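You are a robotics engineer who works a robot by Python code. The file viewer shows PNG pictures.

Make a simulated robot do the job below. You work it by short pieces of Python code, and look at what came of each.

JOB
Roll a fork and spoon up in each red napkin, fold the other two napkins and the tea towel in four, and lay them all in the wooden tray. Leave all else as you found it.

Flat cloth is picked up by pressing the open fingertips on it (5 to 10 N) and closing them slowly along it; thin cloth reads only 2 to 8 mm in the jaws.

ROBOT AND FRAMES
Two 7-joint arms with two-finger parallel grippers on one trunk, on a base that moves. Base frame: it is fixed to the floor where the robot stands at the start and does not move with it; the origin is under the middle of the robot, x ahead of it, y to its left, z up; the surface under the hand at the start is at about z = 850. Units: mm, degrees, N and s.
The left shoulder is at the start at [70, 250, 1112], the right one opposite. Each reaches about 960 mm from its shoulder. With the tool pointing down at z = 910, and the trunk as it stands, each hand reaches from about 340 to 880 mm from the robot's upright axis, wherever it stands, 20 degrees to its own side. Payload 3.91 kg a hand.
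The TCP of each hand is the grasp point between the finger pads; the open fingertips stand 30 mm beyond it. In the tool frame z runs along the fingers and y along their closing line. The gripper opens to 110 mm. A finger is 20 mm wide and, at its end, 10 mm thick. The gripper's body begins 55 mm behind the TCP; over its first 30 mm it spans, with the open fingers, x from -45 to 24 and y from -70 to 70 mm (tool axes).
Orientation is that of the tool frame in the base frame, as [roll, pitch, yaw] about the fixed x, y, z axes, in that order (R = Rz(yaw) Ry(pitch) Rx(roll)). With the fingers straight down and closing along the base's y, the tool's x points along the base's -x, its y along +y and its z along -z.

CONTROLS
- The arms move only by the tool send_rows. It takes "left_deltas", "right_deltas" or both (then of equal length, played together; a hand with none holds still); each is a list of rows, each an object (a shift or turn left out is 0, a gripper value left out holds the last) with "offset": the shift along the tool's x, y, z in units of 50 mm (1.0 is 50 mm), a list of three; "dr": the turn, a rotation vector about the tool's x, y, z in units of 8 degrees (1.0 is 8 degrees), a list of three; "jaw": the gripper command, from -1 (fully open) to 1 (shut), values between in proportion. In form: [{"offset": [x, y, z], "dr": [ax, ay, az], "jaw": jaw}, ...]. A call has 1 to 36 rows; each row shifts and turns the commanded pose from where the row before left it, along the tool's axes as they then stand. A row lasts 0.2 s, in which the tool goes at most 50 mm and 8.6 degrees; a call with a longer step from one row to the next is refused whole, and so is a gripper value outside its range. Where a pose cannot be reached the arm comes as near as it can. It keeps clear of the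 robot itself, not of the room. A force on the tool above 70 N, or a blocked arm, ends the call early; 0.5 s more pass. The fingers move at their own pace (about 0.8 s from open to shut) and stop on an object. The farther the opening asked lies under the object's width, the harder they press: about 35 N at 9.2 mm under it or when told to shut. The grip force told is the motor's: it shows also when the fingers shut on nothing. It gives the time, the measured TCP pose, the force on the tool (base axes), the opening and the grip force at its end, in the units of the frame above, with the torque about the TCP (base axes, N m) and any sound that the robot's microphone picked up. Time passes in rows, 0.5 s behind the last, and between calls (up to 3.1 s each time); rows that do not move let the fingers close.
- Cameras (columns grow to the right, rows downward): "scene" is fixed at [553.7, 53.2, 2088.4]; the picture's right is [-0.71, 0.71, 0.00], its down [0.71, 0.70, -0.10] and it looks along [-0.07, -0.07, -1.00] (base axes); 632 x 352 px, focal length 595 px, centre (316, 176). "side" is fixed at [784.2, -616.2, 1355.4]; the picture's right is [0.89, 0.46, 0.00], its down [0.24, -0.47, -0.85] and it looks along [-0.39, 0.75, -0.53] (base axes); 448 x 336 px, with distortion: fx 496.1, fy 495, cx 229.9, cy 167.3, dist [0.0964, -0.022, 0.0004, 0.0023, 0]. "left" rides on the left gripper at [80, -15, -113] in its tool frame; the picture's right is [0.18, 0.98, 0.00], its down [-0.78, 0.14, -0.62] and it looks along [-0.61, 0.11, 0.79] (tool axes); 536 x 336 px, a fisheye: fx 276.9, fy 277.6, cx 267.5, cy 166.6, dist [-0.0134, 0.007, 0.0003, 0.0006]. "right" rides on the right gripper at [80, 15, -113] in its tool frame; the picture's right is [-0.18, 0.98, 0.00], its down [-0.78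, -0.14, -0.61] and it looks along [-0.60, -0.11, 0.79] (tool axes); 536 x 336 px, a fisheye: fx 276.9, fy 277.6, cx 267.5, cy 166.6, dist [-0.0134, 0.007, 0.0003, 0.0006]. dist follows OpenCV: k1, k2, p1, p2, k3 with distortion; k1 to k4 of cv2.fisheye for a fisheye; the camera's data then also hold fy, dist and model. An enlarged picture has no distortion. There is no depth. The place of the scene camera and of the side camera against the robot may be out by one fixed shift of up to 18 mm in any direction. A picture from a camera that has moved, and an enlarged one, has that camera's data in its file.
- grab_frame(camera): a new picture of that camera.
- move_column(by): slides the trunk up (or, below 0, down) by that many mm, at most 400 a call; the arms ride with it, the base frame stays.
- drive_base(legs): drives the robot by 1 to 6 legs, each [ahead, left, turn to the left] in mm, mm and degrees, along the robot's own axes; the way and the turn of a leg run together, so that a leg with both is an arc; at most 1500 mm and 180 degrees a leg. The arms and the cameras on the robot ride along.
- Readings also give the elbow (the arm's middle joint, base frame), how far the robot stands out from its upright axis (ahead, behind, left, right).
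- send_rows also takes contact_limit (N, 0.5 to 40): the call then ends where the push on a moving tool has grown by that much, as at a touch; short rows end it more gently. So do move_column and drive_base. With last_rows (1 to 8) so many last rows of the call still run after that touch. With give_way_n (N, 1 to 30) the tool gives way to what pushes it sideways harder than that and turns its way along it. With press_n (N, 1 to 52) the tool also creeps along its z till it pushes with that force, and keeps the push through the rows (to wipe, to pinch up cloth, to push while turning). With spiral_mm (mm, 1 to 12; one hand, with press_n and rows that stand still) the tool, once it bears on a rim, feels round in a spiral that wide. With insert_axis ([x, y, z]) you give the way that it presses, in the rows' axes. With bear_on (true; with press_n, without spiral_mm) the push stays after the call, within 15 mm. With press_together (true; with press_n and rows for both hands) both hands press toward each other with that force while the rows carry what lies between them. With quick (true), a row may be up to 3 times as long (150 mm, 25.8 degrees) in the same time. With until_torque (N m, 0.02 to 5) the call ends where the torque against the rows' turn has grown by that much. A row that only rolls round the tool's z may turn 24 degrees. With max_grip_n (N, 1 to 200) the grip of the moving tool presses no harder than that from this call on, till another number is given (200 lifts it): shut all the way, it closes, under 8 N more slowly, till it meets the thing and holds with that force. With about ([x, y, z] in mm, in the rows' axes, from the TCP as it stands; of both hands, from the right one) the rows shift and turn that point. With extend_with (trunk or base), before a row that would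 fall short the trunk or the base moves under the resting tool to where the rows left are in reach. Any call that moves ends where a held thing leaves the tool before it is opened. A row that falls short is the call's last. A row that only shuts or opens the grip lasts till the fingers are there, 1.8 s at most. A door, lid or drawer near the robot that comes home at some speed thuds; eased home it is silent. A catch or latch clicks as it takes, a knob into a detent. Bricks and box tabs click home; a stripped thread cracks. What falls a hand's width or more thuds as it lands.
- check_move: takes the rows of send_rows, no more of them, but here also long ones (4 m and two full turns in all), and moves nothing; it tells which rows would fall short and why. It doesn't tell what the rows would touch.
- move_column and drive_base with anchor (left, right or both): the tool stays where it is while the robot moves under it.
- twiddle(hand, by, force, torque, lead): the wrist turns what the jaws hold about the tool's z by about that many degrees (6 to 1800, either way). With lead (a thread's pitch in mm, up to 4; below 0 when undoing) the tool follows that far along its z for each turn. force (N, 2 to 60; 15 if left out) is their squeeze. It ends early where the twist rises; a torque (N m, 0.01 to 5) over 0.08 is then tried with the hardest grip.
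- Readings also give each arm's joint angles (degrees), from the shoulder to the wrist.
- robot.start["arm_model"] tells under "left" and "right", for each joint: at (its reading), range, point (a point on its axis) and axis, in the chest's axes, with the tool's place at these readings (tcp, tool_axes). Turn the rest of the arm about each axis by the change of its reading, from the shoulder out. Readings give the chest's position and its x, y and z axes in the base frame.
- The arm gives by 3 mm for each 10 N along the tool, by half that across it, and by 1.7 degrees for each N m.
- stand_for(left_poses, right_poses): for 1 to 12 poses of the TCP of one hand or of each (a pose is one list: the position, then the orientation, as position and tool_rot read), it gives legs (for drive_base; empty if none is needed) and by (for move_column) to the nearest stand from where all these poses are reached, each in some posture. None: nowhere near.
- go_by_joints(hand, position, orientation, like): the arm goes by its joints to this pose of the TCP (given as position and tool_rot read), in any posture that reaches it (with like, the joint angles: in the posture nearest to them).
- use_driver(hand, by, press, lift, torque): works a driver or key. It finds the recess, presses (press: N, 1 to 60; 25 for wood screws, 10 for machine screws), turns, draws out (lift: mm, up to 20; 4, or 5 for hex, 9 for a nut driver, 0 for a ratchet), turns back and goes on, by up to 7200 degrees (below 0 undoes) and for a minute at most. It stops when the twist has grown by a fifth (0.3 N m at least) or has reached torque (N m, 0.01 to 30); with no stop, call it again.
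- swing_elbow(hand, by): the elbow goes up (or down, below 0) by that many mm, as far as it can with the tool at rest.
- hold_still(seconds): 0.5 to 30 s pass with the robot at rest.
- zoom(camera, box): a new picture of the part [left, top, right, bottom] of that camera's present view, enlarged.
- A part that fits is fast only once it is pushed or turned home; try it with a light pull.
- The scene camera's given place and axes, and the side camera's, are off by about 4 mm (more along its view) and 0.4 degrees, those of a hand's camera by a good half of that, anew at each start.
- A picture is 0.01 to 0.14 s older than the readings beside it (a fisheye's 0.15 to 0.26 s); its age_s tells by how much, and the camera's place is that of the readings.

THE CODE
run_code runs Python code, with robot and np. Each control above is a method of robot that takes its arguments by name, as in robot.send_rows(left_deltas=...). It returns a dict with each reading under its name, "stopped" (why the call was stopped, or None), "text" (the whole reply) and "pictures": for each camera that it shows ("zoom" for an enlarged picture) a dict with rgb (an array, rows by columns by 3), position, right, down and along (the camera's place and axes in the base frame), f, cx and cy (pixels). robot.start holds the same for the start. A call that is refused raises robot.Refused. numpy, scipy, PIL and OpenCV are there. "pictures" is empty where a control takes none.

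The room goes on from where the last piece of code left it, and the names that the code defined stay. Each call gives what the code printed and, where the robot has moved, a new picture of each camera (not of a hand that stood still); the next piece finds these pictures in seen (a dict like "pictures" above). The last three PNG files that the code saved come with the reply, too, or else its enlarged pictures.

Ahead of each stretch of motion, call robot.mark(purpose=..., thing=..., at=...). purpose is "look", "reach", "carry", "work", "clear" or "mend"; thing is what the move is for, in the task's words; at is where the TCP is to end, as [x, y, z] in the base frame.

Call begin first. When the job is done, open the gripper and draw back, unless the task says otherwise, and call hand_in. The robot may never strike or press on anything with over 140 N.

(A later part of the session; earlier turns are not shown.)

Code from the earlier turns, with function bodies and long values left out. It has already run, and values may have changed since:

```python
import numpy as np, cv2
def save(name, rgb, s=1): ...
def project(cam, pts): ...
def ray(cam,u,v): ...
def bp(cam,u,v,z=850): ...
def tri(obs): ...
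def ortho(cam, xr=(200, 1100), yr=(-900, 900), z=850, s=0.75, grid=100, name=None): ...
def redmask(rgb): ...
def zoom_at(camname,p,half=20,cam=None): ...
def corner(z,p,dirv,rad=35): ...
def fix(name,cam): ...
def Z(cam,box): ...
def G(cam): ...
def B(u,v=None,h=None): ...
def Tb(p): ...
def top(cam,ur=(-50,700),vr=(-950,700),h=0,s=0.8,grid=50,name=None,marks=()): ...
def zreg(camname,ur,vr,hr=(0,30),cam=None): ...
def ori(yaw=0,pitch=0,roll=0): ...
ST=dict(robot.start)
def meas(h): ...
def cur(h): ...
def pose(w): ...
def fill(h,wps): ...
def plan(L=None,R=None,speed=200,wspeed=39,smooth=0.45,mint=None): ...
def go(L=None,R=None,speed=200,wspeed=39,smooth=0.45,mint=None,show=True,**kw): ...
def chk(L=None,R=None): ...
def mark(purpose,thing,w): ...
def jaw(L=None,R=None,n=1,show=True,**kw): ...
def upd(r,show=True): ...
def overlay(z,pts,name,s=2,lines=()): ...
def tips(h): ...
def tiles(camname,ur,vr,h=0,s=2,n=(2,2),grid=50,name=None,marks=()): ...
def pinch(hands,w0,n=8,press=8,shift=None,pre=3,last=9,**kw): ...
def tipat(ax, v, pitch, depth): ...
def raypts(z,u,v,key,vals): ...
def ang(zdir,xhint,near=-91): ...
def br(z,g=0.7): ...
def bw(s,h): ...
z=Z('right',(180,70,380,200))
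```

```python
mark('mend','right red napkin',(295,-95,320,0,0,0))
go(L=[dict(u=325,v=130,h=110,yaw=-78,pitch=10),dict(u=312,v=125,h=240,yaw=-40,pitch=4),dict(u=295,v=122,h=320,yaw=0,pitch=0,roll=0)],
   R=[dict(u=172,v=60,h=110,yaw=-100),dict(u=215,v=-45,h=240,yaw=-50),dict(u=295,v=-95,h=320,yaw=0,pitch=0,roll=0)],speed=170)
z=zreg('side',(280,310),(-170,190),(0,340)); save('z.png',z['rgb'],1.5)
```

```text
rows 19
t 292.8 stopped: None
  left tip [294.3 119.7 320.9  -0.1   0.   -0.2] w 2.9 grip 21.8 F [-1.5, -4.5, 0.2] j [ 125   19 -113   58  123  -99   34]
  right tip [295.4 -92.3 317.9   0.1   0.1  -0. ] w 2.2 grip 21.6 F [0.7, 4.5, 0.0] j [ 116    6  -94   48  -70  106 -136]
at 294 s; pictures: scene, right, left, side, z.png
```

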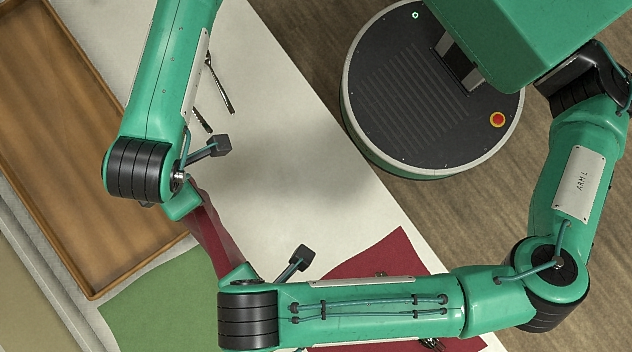

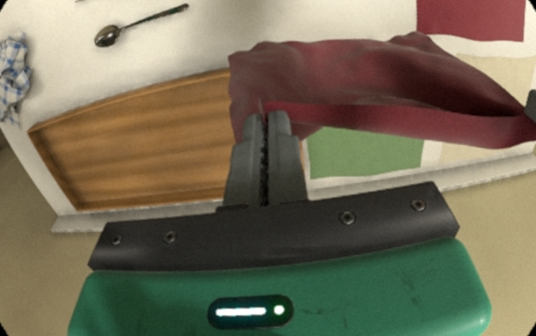

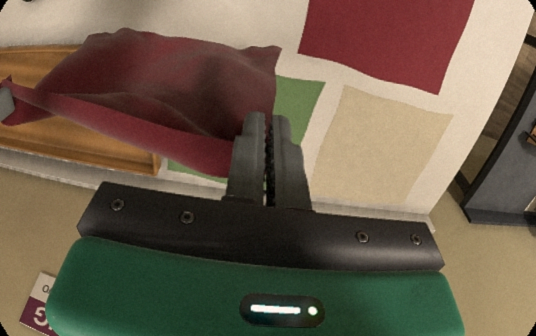

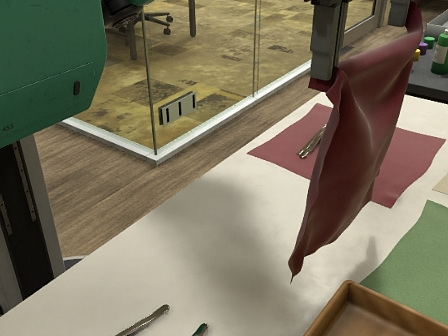

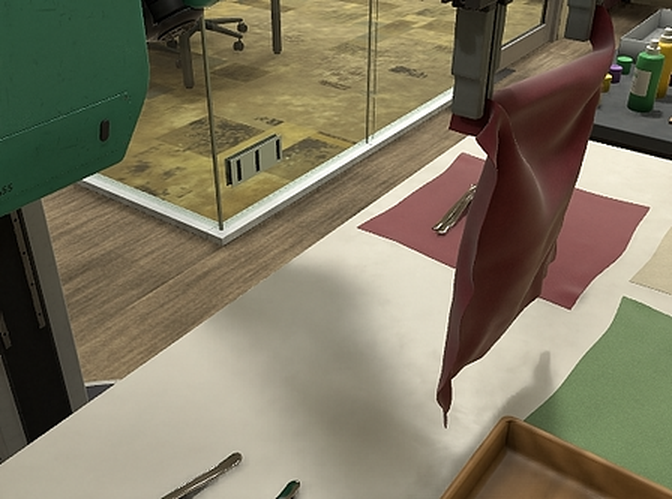

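```python
S=G('side'); Rr=G('right'); Ll=G('left')
for obs in ([(S,292,283),(Rr,229,57),(Ll,87,40)],[(S,352,222),(Rr,412,33),(Ll,281,49)]):
    p,e=tri(obs); print(Tb(p).round(0),np.round(e,1))
save('r.png',br(Rr),2); save('l.png',br(Ll),2)
```

```text
[ 309. -153.   88.] [2.6 6.2 5.3]
[305. 141.   0.] [37.1 22.5 16.5]
at 295 s; pictures: r.png, l.png
```

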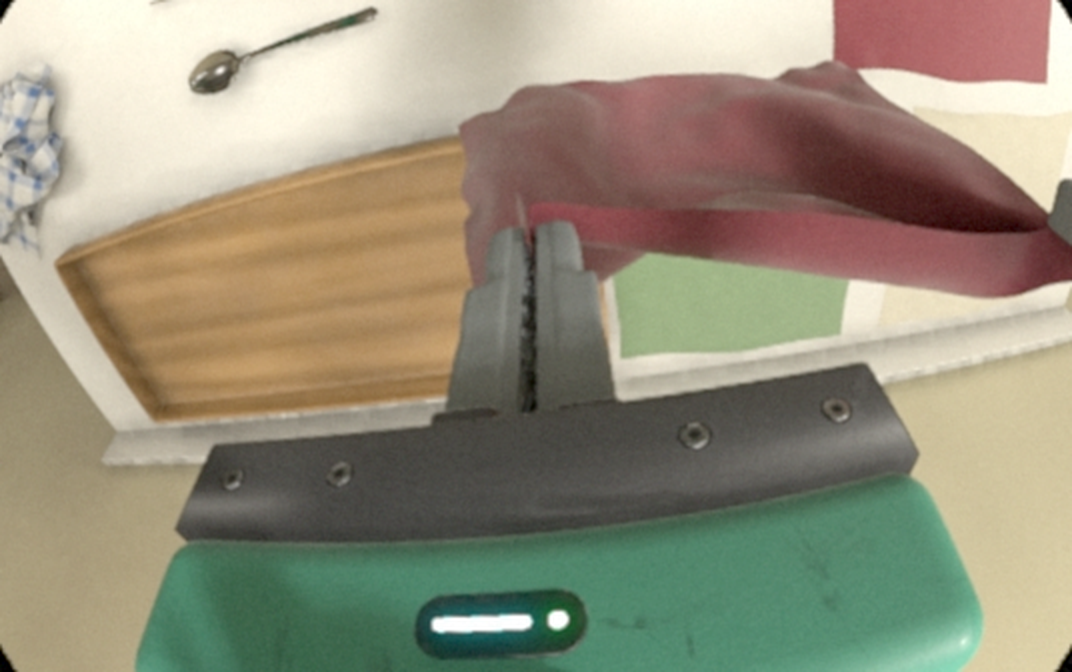

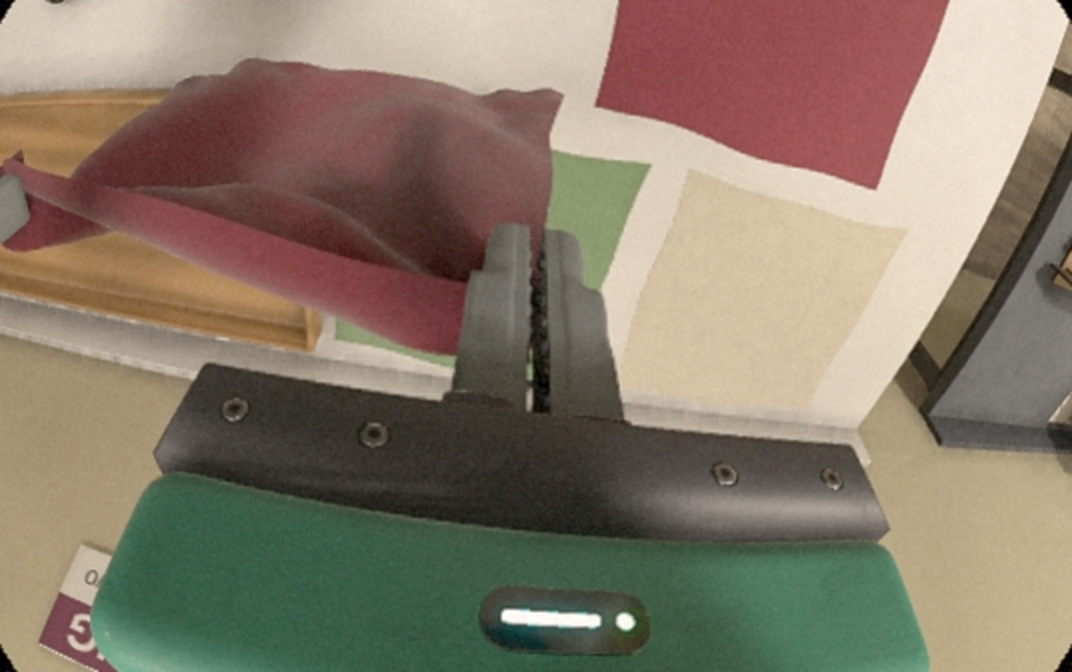

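```python
mark('mend','right red napkin',(28,-103,2,0,0,0))
pth=[(305,250),(280,205),(170,105),(75,30),(28,3)]
go(L=[dict(u=u-6,h=max(h-12,3),v=103) for u,h in pth],R=[dict(u=u,h=h,v=-104) for u,h in pth],speed=[150,130,150,130,80])
_=tiles('scene',(-20,380),(-430,230),0,2,(2,3),50,'map.png')
```

```text
rows 21
t 299.8 stopped: None
  left tip [ 23.2 103.5   4.   -0.   -0.1  -0.2] w 2.7 grip 21.3 F [-0.7, -3.7, 3.5] j [ 115   38 -125  128   94  -63   82]
  right tip [  29.2 -106.2    3.5    0.2   -0.1    0.1] w 2.2 grip 21.9 F [0.6, 3.5, 0.2] j [ 100   26 -106  121  -89   75  -87]
at 300 s; pictures: scene, right, left, side, map.png
```

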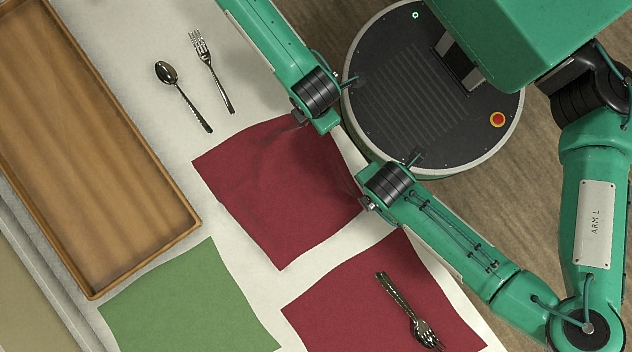

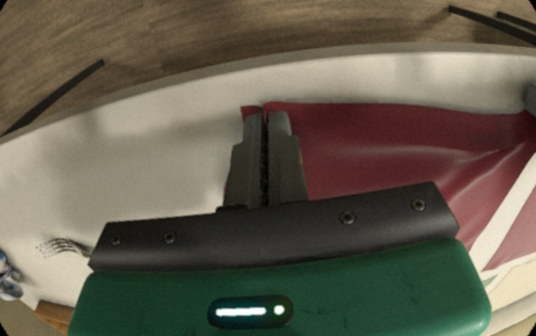

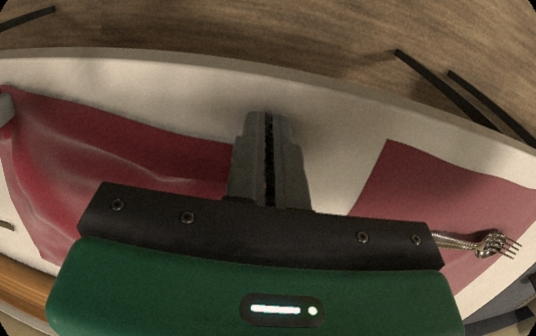

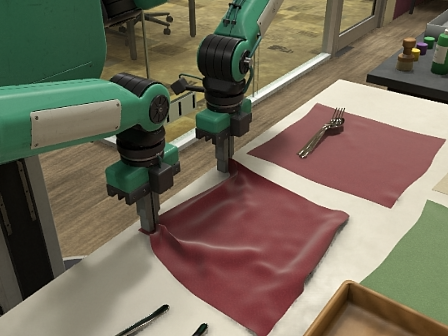

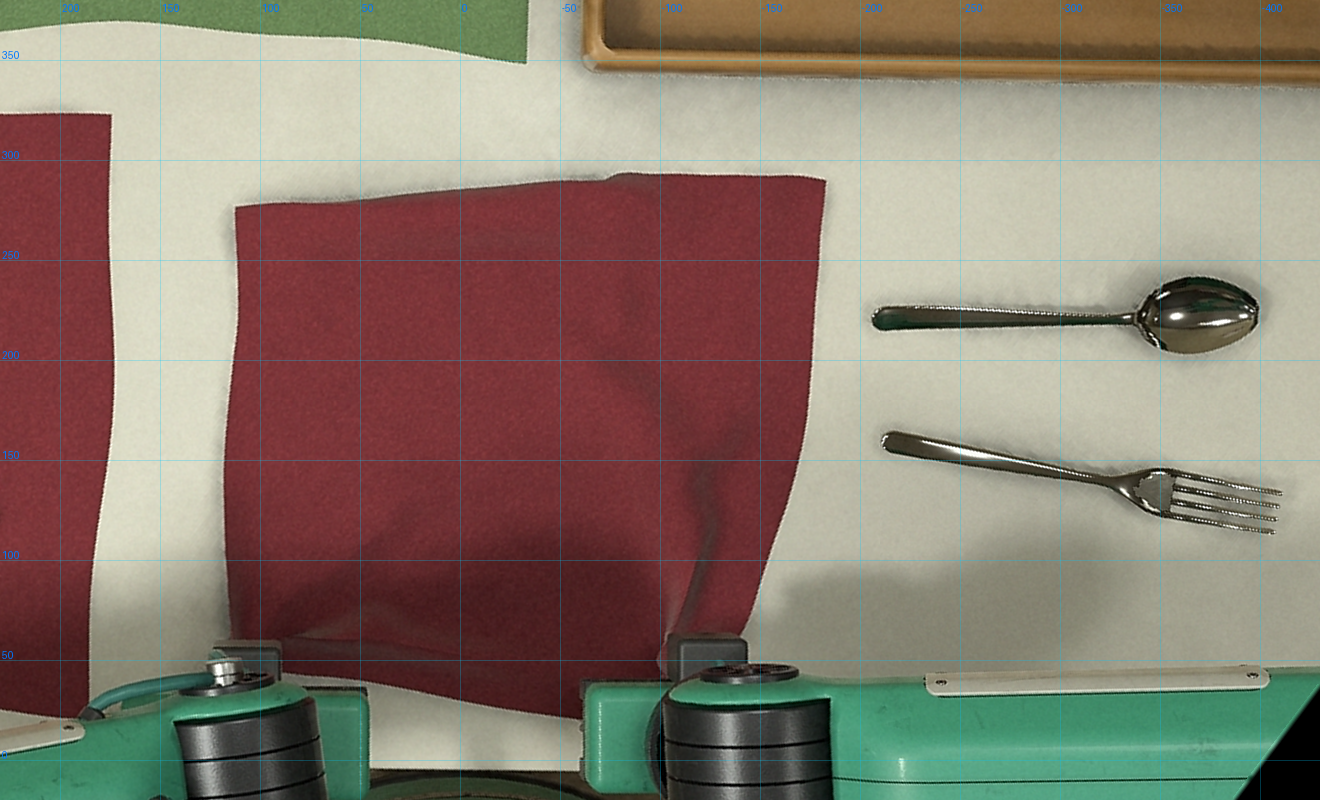

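```python
z=zreg('side',(220,310),(-195,0),(0,20)); save('z1.png',br(z),1.3)
z=zreg('side',(220,310),(-40,130),(0,20)); save('z2.png',br(z),1.3)
z=zreg('side',(0,150),(-190,130),(0,40)); save('z3.png',br(z),1.3)
```

```text
at 300 s; pictures: z1.png, z2.png, z3.png
```

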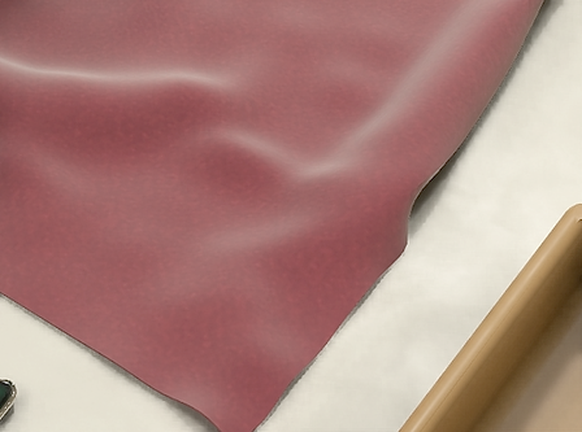

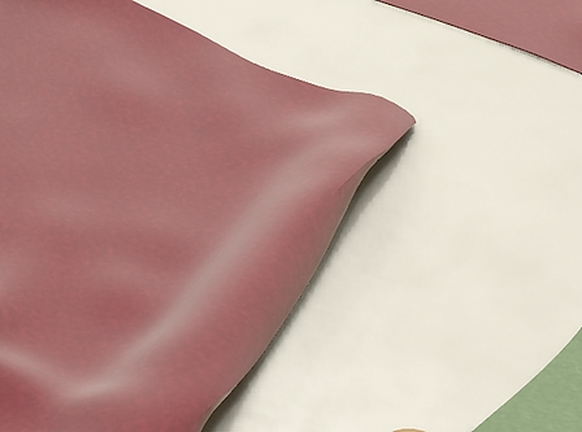

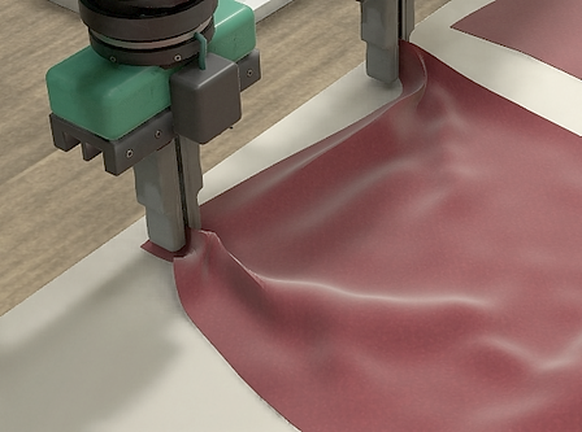

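```python
mark('clear','right red napkin',(29,-131,30,0,0,0))
go(R=[dict(h=-0.5),dict(v=-131,w=50),dict(h=30)],speed=[40,40,120],mint=[0.2,0.9,0.2],smooth=0.2)
mark('reach','spoon',(221,-322,3,-90,0,0))
go(R=[dict(u=120,v=-230,h=80,yaw=-50,w=40),dict(u=221,v=-322,h=50,yaw=-90,w=32),dict(h=25)],speed=[200,200,100])
z=Z('right',(140,0,400,220)); _=top(z,(170,270),(-400,-200),5,4,25,'t.png',marks=tips('right'))
_=tiles('scene',(-20,330),(-230,160),0,2.5,(2,2),50,'map.png')
```

```text
rows 8
t 302.4 stopped: None
  left tip [ 22.2 105.    2.2   0.1   0.1  -0. ] w 1.8 grip 21.1 F [-0.4, -0.1, 0.7] j [ 115   38 -125  128   94  -64   83]
  right tip [  28.6 -131.6   28.6    0.1    0.1   -0. ] w 50.1 grip 0.0 F [-0.7, -0.1, 0.5] j [ 102   31 -106  123  -86   77  -89]
rows 16
t 306.3 stopped: None
  left tip [ 22.2 104.6   2.3   0.1   0.1   0.1] w 1.8 grip 20.8 F [-0.4, 0.2, 0.6] j [ 115   38 -125  128   94  -64   83]
  right tip [ 220.6 -321.9   26.1  -89.8   -0.1    0. ] w 30.9 grip 0.0 F [-0.6, -0.1, 0.5] j [ 103   45 -111   94  -82   78  -43]
at 306 s; pictures: scene, right, side, t.png, map.png
```

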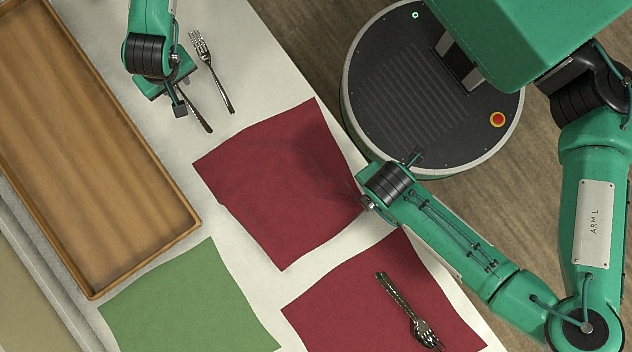

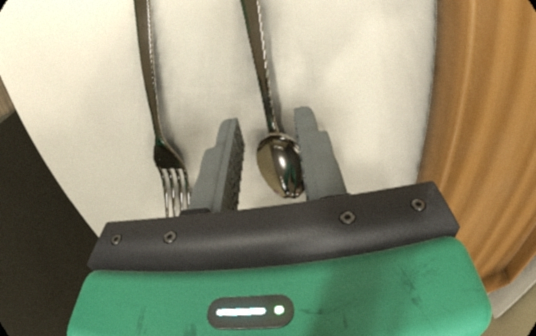

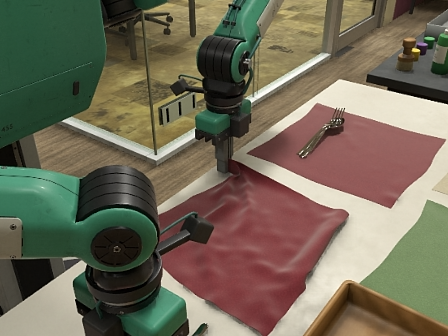

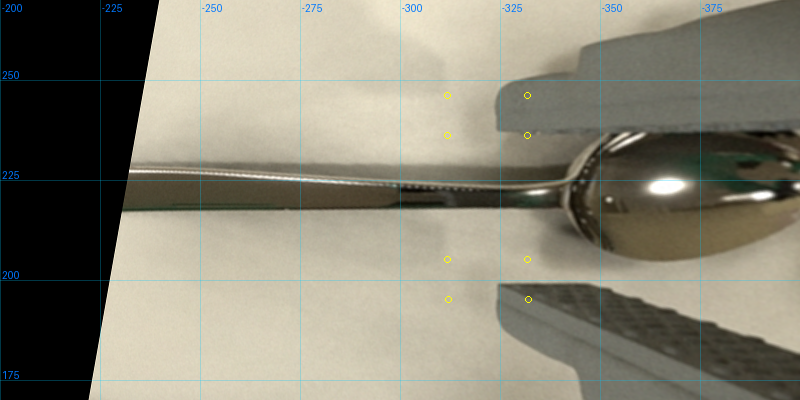

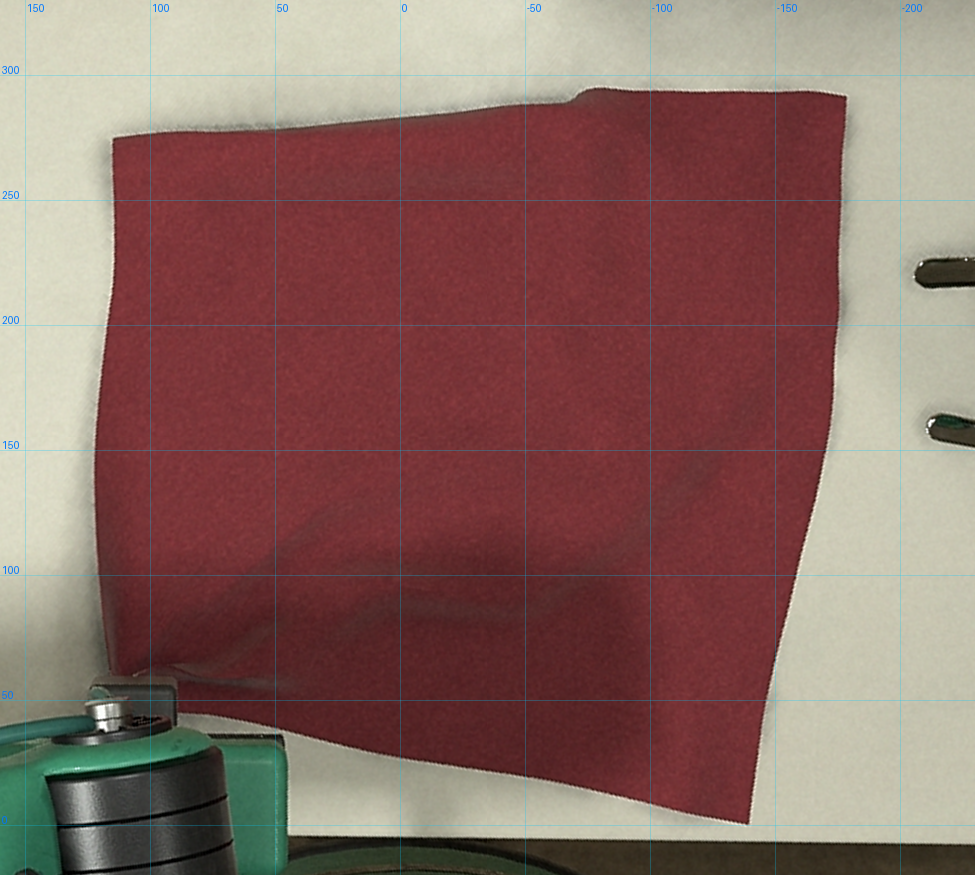

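```python
mark('reach','spoon',(221,-321,2,-90,0,0))
go(R=[dict(u=221,v=-321,h=2)],L=[dict(u=-18,v=113,h=4)],speed=50,smooth=0.3,show=False)
jaw(R=0,n=1,max_grip_n=20)
_=tiles('scene',(-50,330),(-230,160),0,2.5,(2,2),50,'map.png')
```

```text
t 309.8 stopped: None
  left tip [-17.8 113.    4.2   0.1   0.1   0.1] w 1.8 grip 20.4 F [-0.1, -0.3, 0.2] j [ 116   41 -126  135   91  -63   88]
  right tip [ 220.6 -320.7    2.   -89.8   -0.2   -0.1] w 5.5 grip 21.4 F [-0.6, 0.2, 0.5] j [ 101   44 -111   94  -84   76  -43]
at 310 s; pictures: scene, right, left, side, map.png
```

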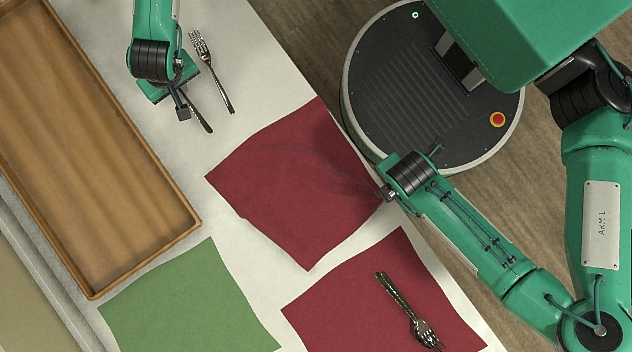

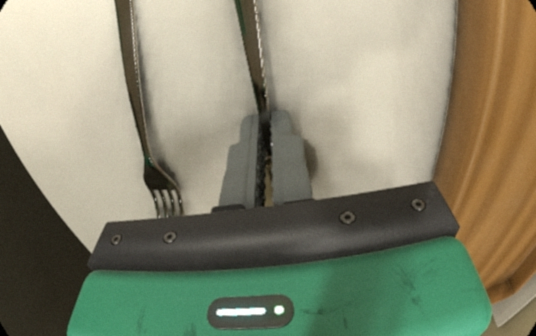

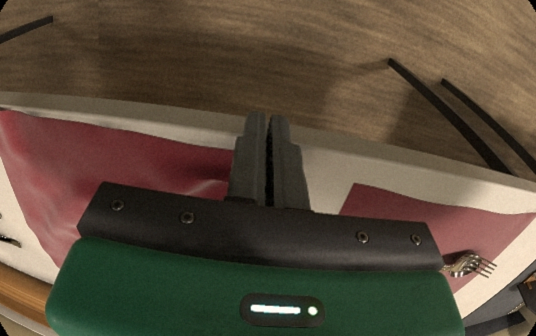

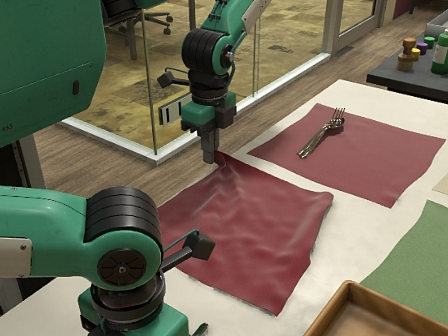

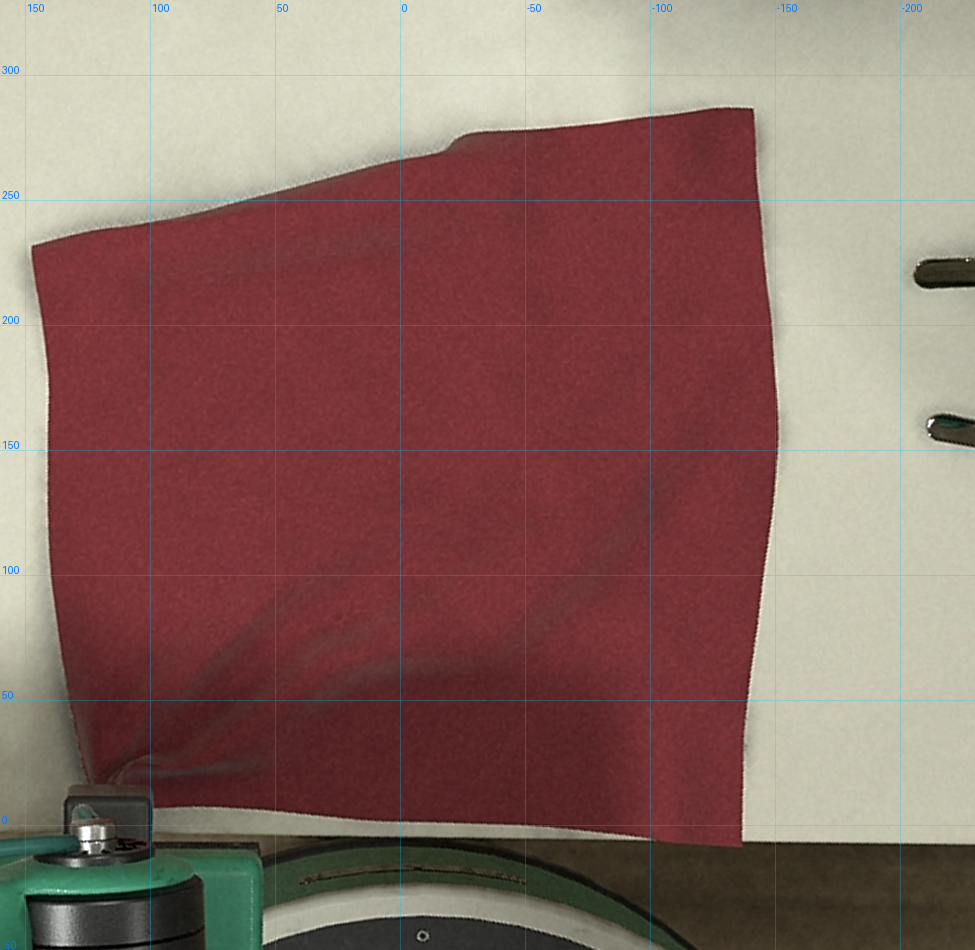

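```python
mark('carry','spoon',(103,-22,5,-85.5,0,0))
go(R=[dict(h=45,v=-305),dict(u=112,v=-50,h=48,yaw=-86),dict(u=103,v=-22,h=25,yaw=-85.5),dict(h=5.5)],speed=[130,220,120,50])
z=Z('right',(140,0,400,220)); _=top(z,(50,160),(-100,100),5,4,25,'t.png',marks=tips('right'))
```

```text
rows 14
t 313.8 stopped: None
  left tip [-17.7 114.    4.    0.1   0.1  -0. ] w 1.8 grip 21.5 F [-0.1, -0.1, -0.1] j [ 116   41 -126  135   92  -63   88]
  right tip [104.5 -22.6   5.4 -85.9   0.1  -0.5] w 5.5 grip 21.7 F [-0.6, -0.2, -0.1] j [ 101   13 -108  100  -82   74   -9]
at 314 s; pictures: scene, right, side, t.png
```

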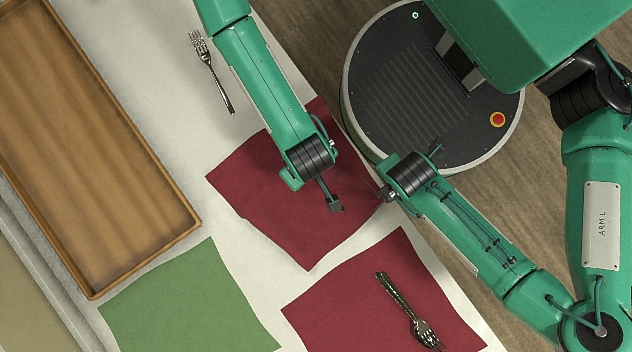

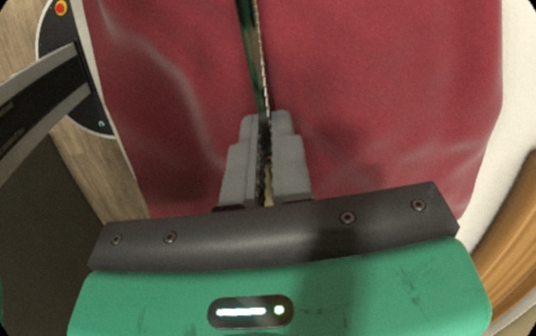

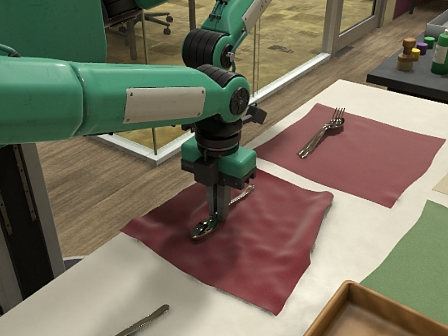

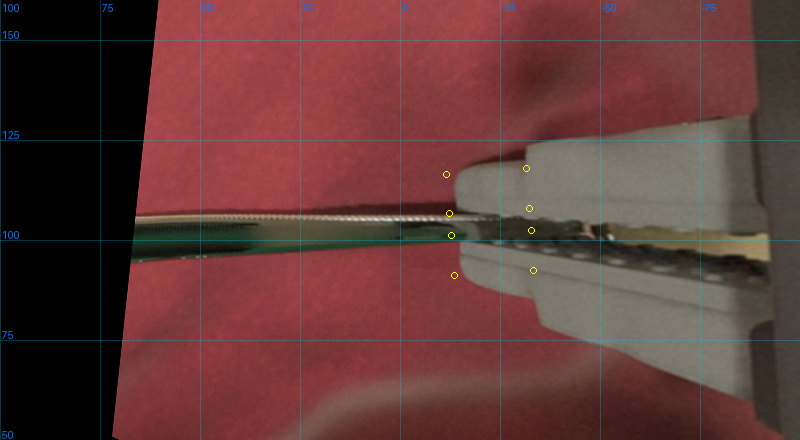

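```python
mark('clear','spoon',(103,-22,45,-85.5,0,0))
go(R=[dict(w=24),dict(h=40,w=28)],speed=110,mint=[0.6,0.3],smooth=0.2,show=False)
mark('reach','fork',(141,-310,0,-100.3,0,0))
go(R=[dict(u=112,v=-70,h=60,yaw=-88),dict(u=141,v=-300,h=55,yaw=-100.3,w=30,pitch=0,roll=0),dict(v=-310,h=22)],speed=[200,230,100])
z=Z('right',(140,0,400,220)); _=top(z,(90,200),(-400,-200),5,4,25,'t.png',marks=tips('right'))
_=tiles('scene',(-20,220),(-170,160),3,3,(2,2),25,'map.png')
```

```text
rows 11
t 319.0 stopped: None
  left tip [-17.7 113.2   3.9   0.1   0.1   0.1] w 1.8 grip 21.2 F [-0.2, -0.1, -0.1] j [ 116   41 -126  135   92  -63   88]
  right tip [ 142.8 -309.    21.4 -100.    -0.2    0.3] w 29.9 grip 0.1 F [-0.8, -0.2, 0.2] j [ 105   50 -112  110  -84   76  -23]
at 319 s; pictures: scene, right, side, t.png, map.png
```

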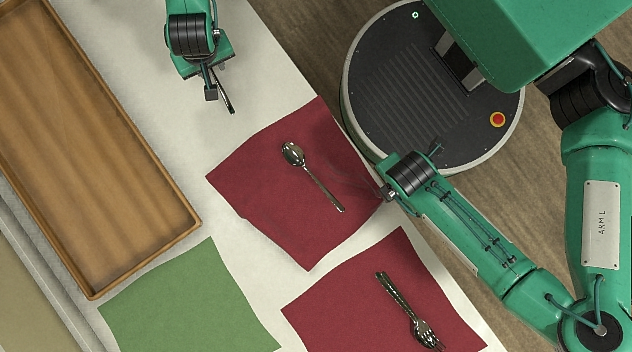

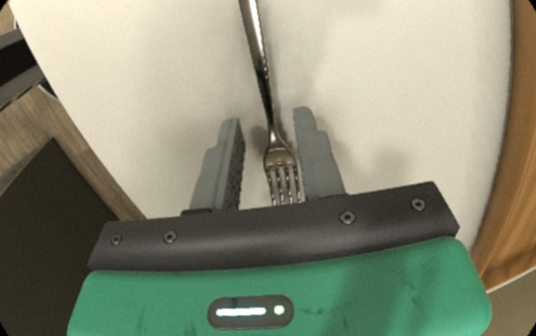

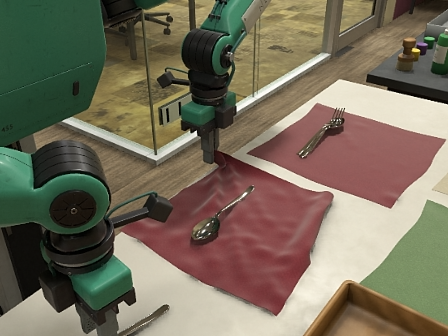

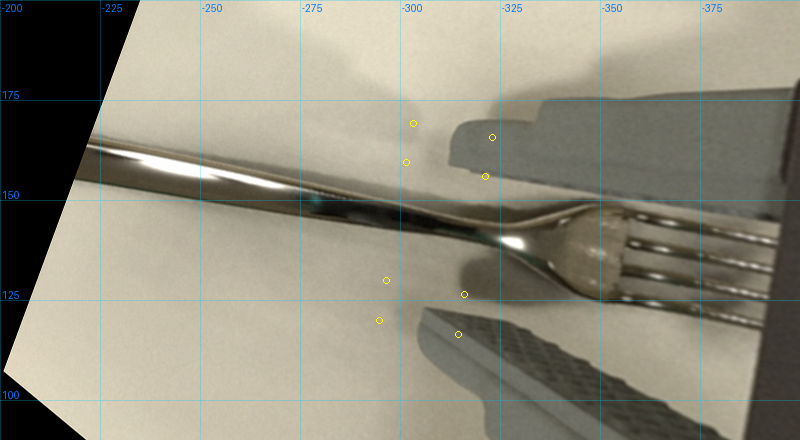

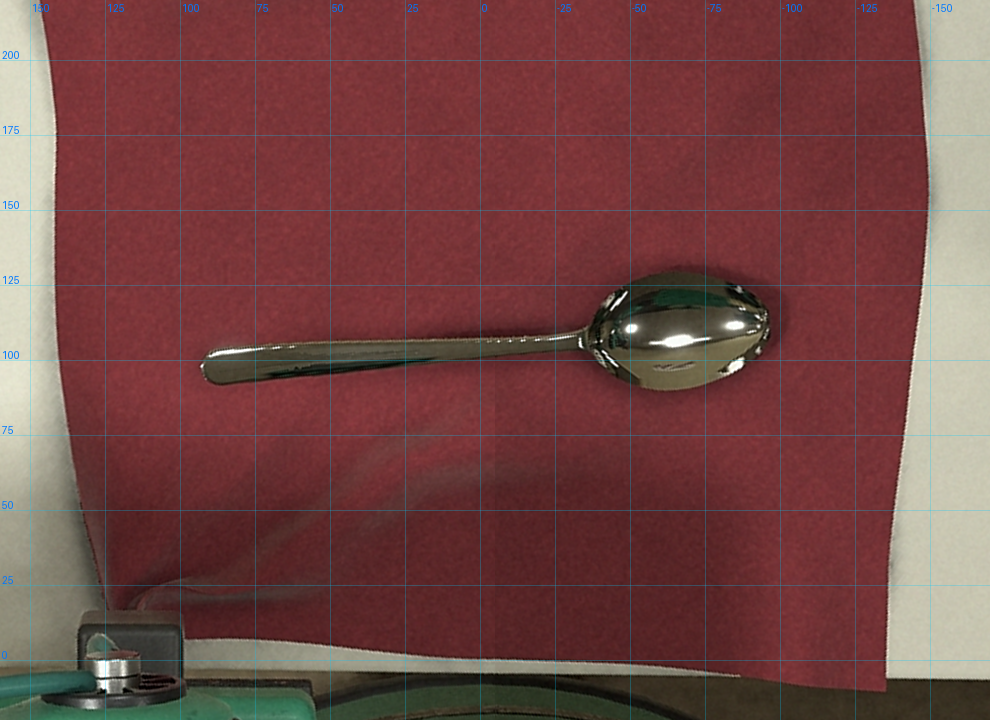

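```python
go(R=[dict(u=142.5,v=-310,h=-0.5,yaw=-100.3,pitch=0,roll=0)],speed=60,smooth=0.25,show=False)
r=jaw(R=0,n=1,max_grip_n=20)
if ST['right_gripper_width']>3:
    mark('carry','fork',(103.5,-5,13,-86,0,0))
    go(R=[dict(h=48,v=-295),dict(u=108,v=-30,h=55,yaw=-87),dict(u=103.3,v=-5,h=35,yaw=-86),dict(h=14)],speed=[130,210,110,45])
    z=Z('right',(140,0,400,220)); overlay(z,tips('right'),'z.png',1.5)
    z=zreg('side',(70,140),(-120,110),(0,40)); save('z1.png',br(z),1.8)
```

```text
t 321.7 stopped: None
  left tip [-17.6 113.2   4.2   0.1   0.1   0.1] w 1.8 grip 20.6 F [-0.4, -0.2, 0.2] j [ 117   41 -126  135   92  -64   87]
  right tip [ 142.2 -310.5   -0.3 -100.4    0.2   -0.3] w 6.1 grip 30.5 F [-0.6, 0.2, 0.3] j [ 105   50 -115  109  -86   74  -22]
rows 15
t 325.5 stopped: None
  left tip [-17.8 114.2   4.    0.1   0.1  -0. ] w 1.8 grip 21.0 F [-0.2, -0.2, 0.0] j [ 116   41 -126  135   92  -63   88]
  right tip [103.3  -5.9  14.2 -86.   -0.   -0.4] w 6.2 grip 30.4 F [-0.7, 0.3, 0.9] j [ 101   11 -107   99  -81   74   -8]
at 326 s; pictures: scene, right, side, z.png, z1.png
```

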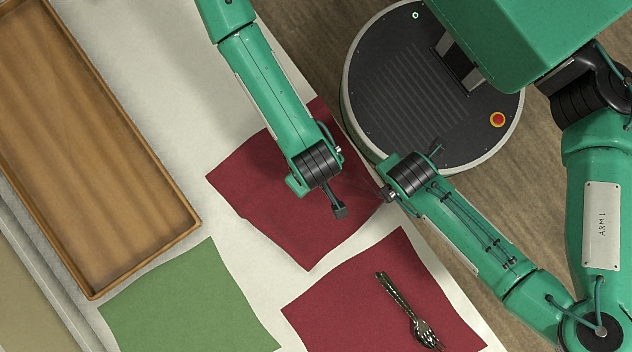

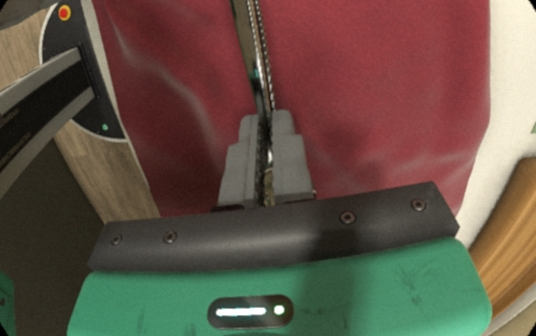

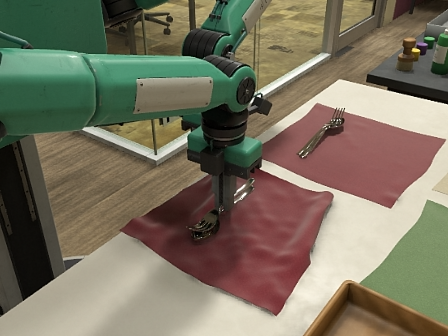

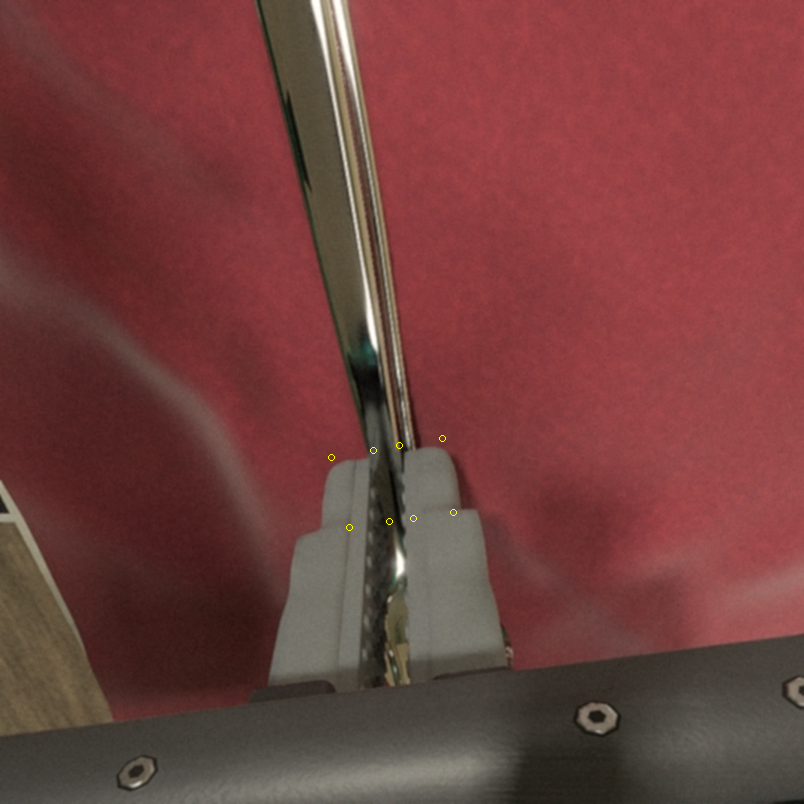

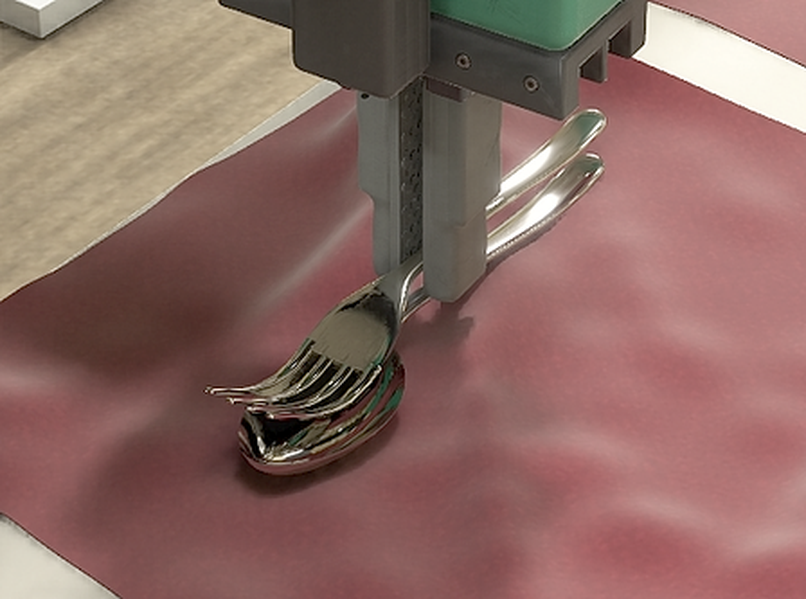

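```python
r=chk(R=[dict(h=60),dict(u=30,v=-100,h=60,yaw=-20,pitch=-15),dict(u=13,v=-103,h=25,yaw=0,pitch=-20),dict(h=3)])
go(R=[dict(u=105.3,h=12)],speed=30,smooth=0.15,show=False)
mark('clear','fork',(105,-6,55,-86,0,0))
go(R=[dict(w=22),dict(h=48,w=28)],speed=100,mint=[0.7,0.3],smooth=0.2,show=False)
if 'every row' in r['text']:
    mark('reach','right red napkin',(13,-103,3,0,-20,0))
    go(R=[dict(u=90,v=-25,h=62,yaw=-72),dict(u=25,v=-98,h=55,yaw=-12,pitch=-17,w=53,roll=0),dict(u=13,v=-103,h=25,yaw=0,pitch=-20),dict(h=8)],speed=[150,200,120,60])
    z=Z('right',(170,60,390,210)); overlay(z,tips('right'),'z.png',1.5)
    _=top(z,(-40,60),(-170,-40),0,6,25,'t.png',marks=tips('right'))
    z=zreg('side',(70,140),(-120,110),(0,40)); save('z1.png',br(z),1.5)
```

```text
every row is in reach
rows 16
t 332.2 stopped: None
  left tip [-17.8 113.9   4.    0.1   0.1  -0. ] w 1.8 grip 20.8 F [-0.5, -0.1, 0.2] j [ 116   41 -126  135   92  -63   88]
  right tip [  13.7 -103.     6.9    0.1  -20.2    0.2] w 51.4 grip 0.1 F [-0.2, 0.0, 0.3] j [ 106   21 -114  133 -111   75  -64]
at 332 s; pictures: scene, right, side, z.png, t.png, z1.png
```

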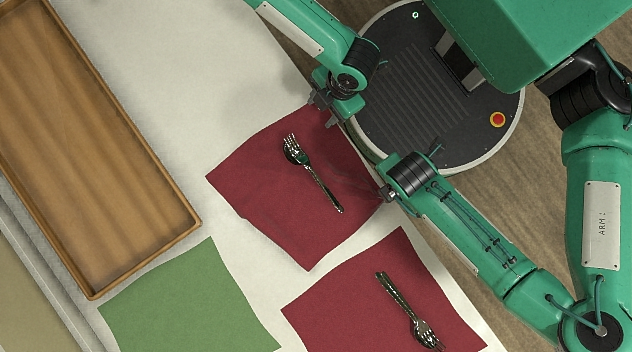

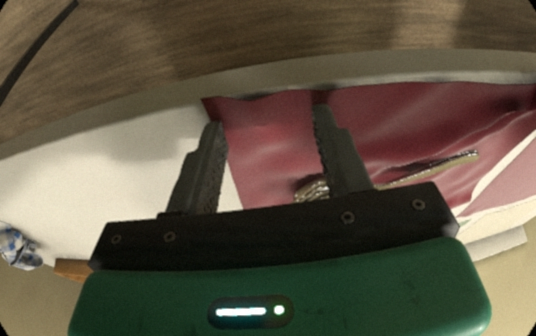

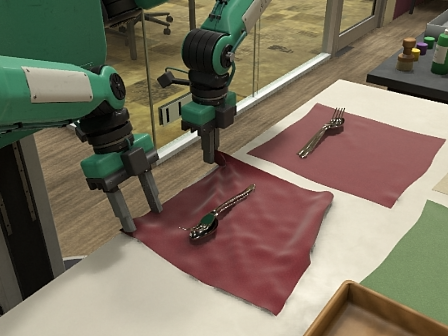

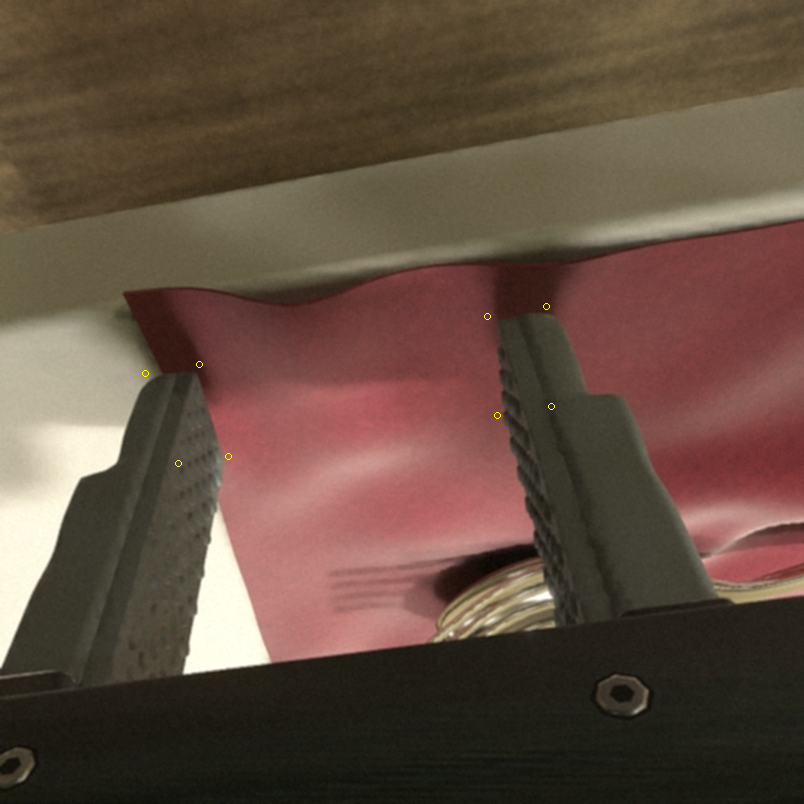

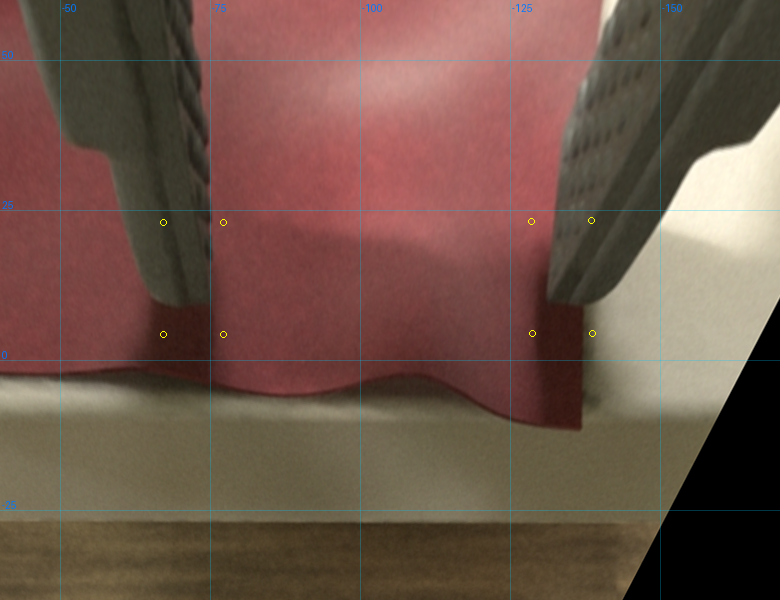

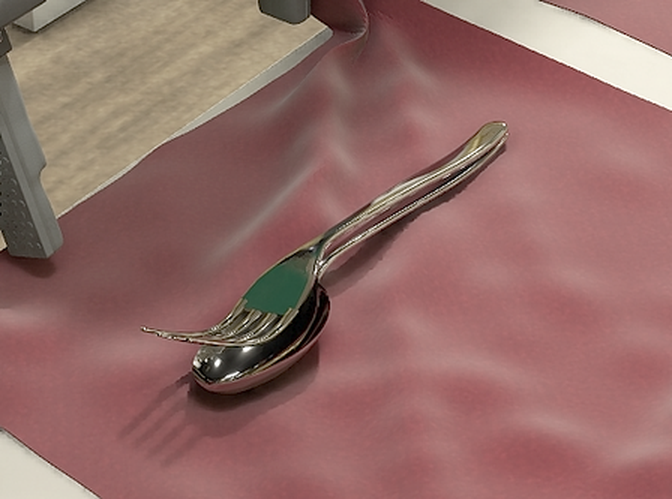

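```python
go(R=[dict(u=10,v=-102.5,h=4)],speed=40,smooth=0.1,show=False)
pinch(['right'],52,n=9,press=8,pre=3,max_grip_n=25)
z=zreg('side',(-20,140),(-160,130),(0,40)); save('z1.png',br(z),1.5)
_=tiles('scene',(-20,220),(-170,160),8,3,(2,2),25,'map.png')
```

```text
t 337.5 stopped: None
  left tip [-17.9 113.8   4.   -0.    0.1   0. ] w 1.8 grip 21.9 F [-0.4, -1.4, 0.1] j [ 116   41 -126  135   92  -63   87]
  right tip [  11.3 -101.9    3.    -0.   -20.2    0.1] w 2.0 grip 21.5 F [0.7, 2.0, 6.7] j [ 106   21 -114  133 -111   75  -63]
at 338 s; pictures: scene, right, side, z1.png, map.png
```

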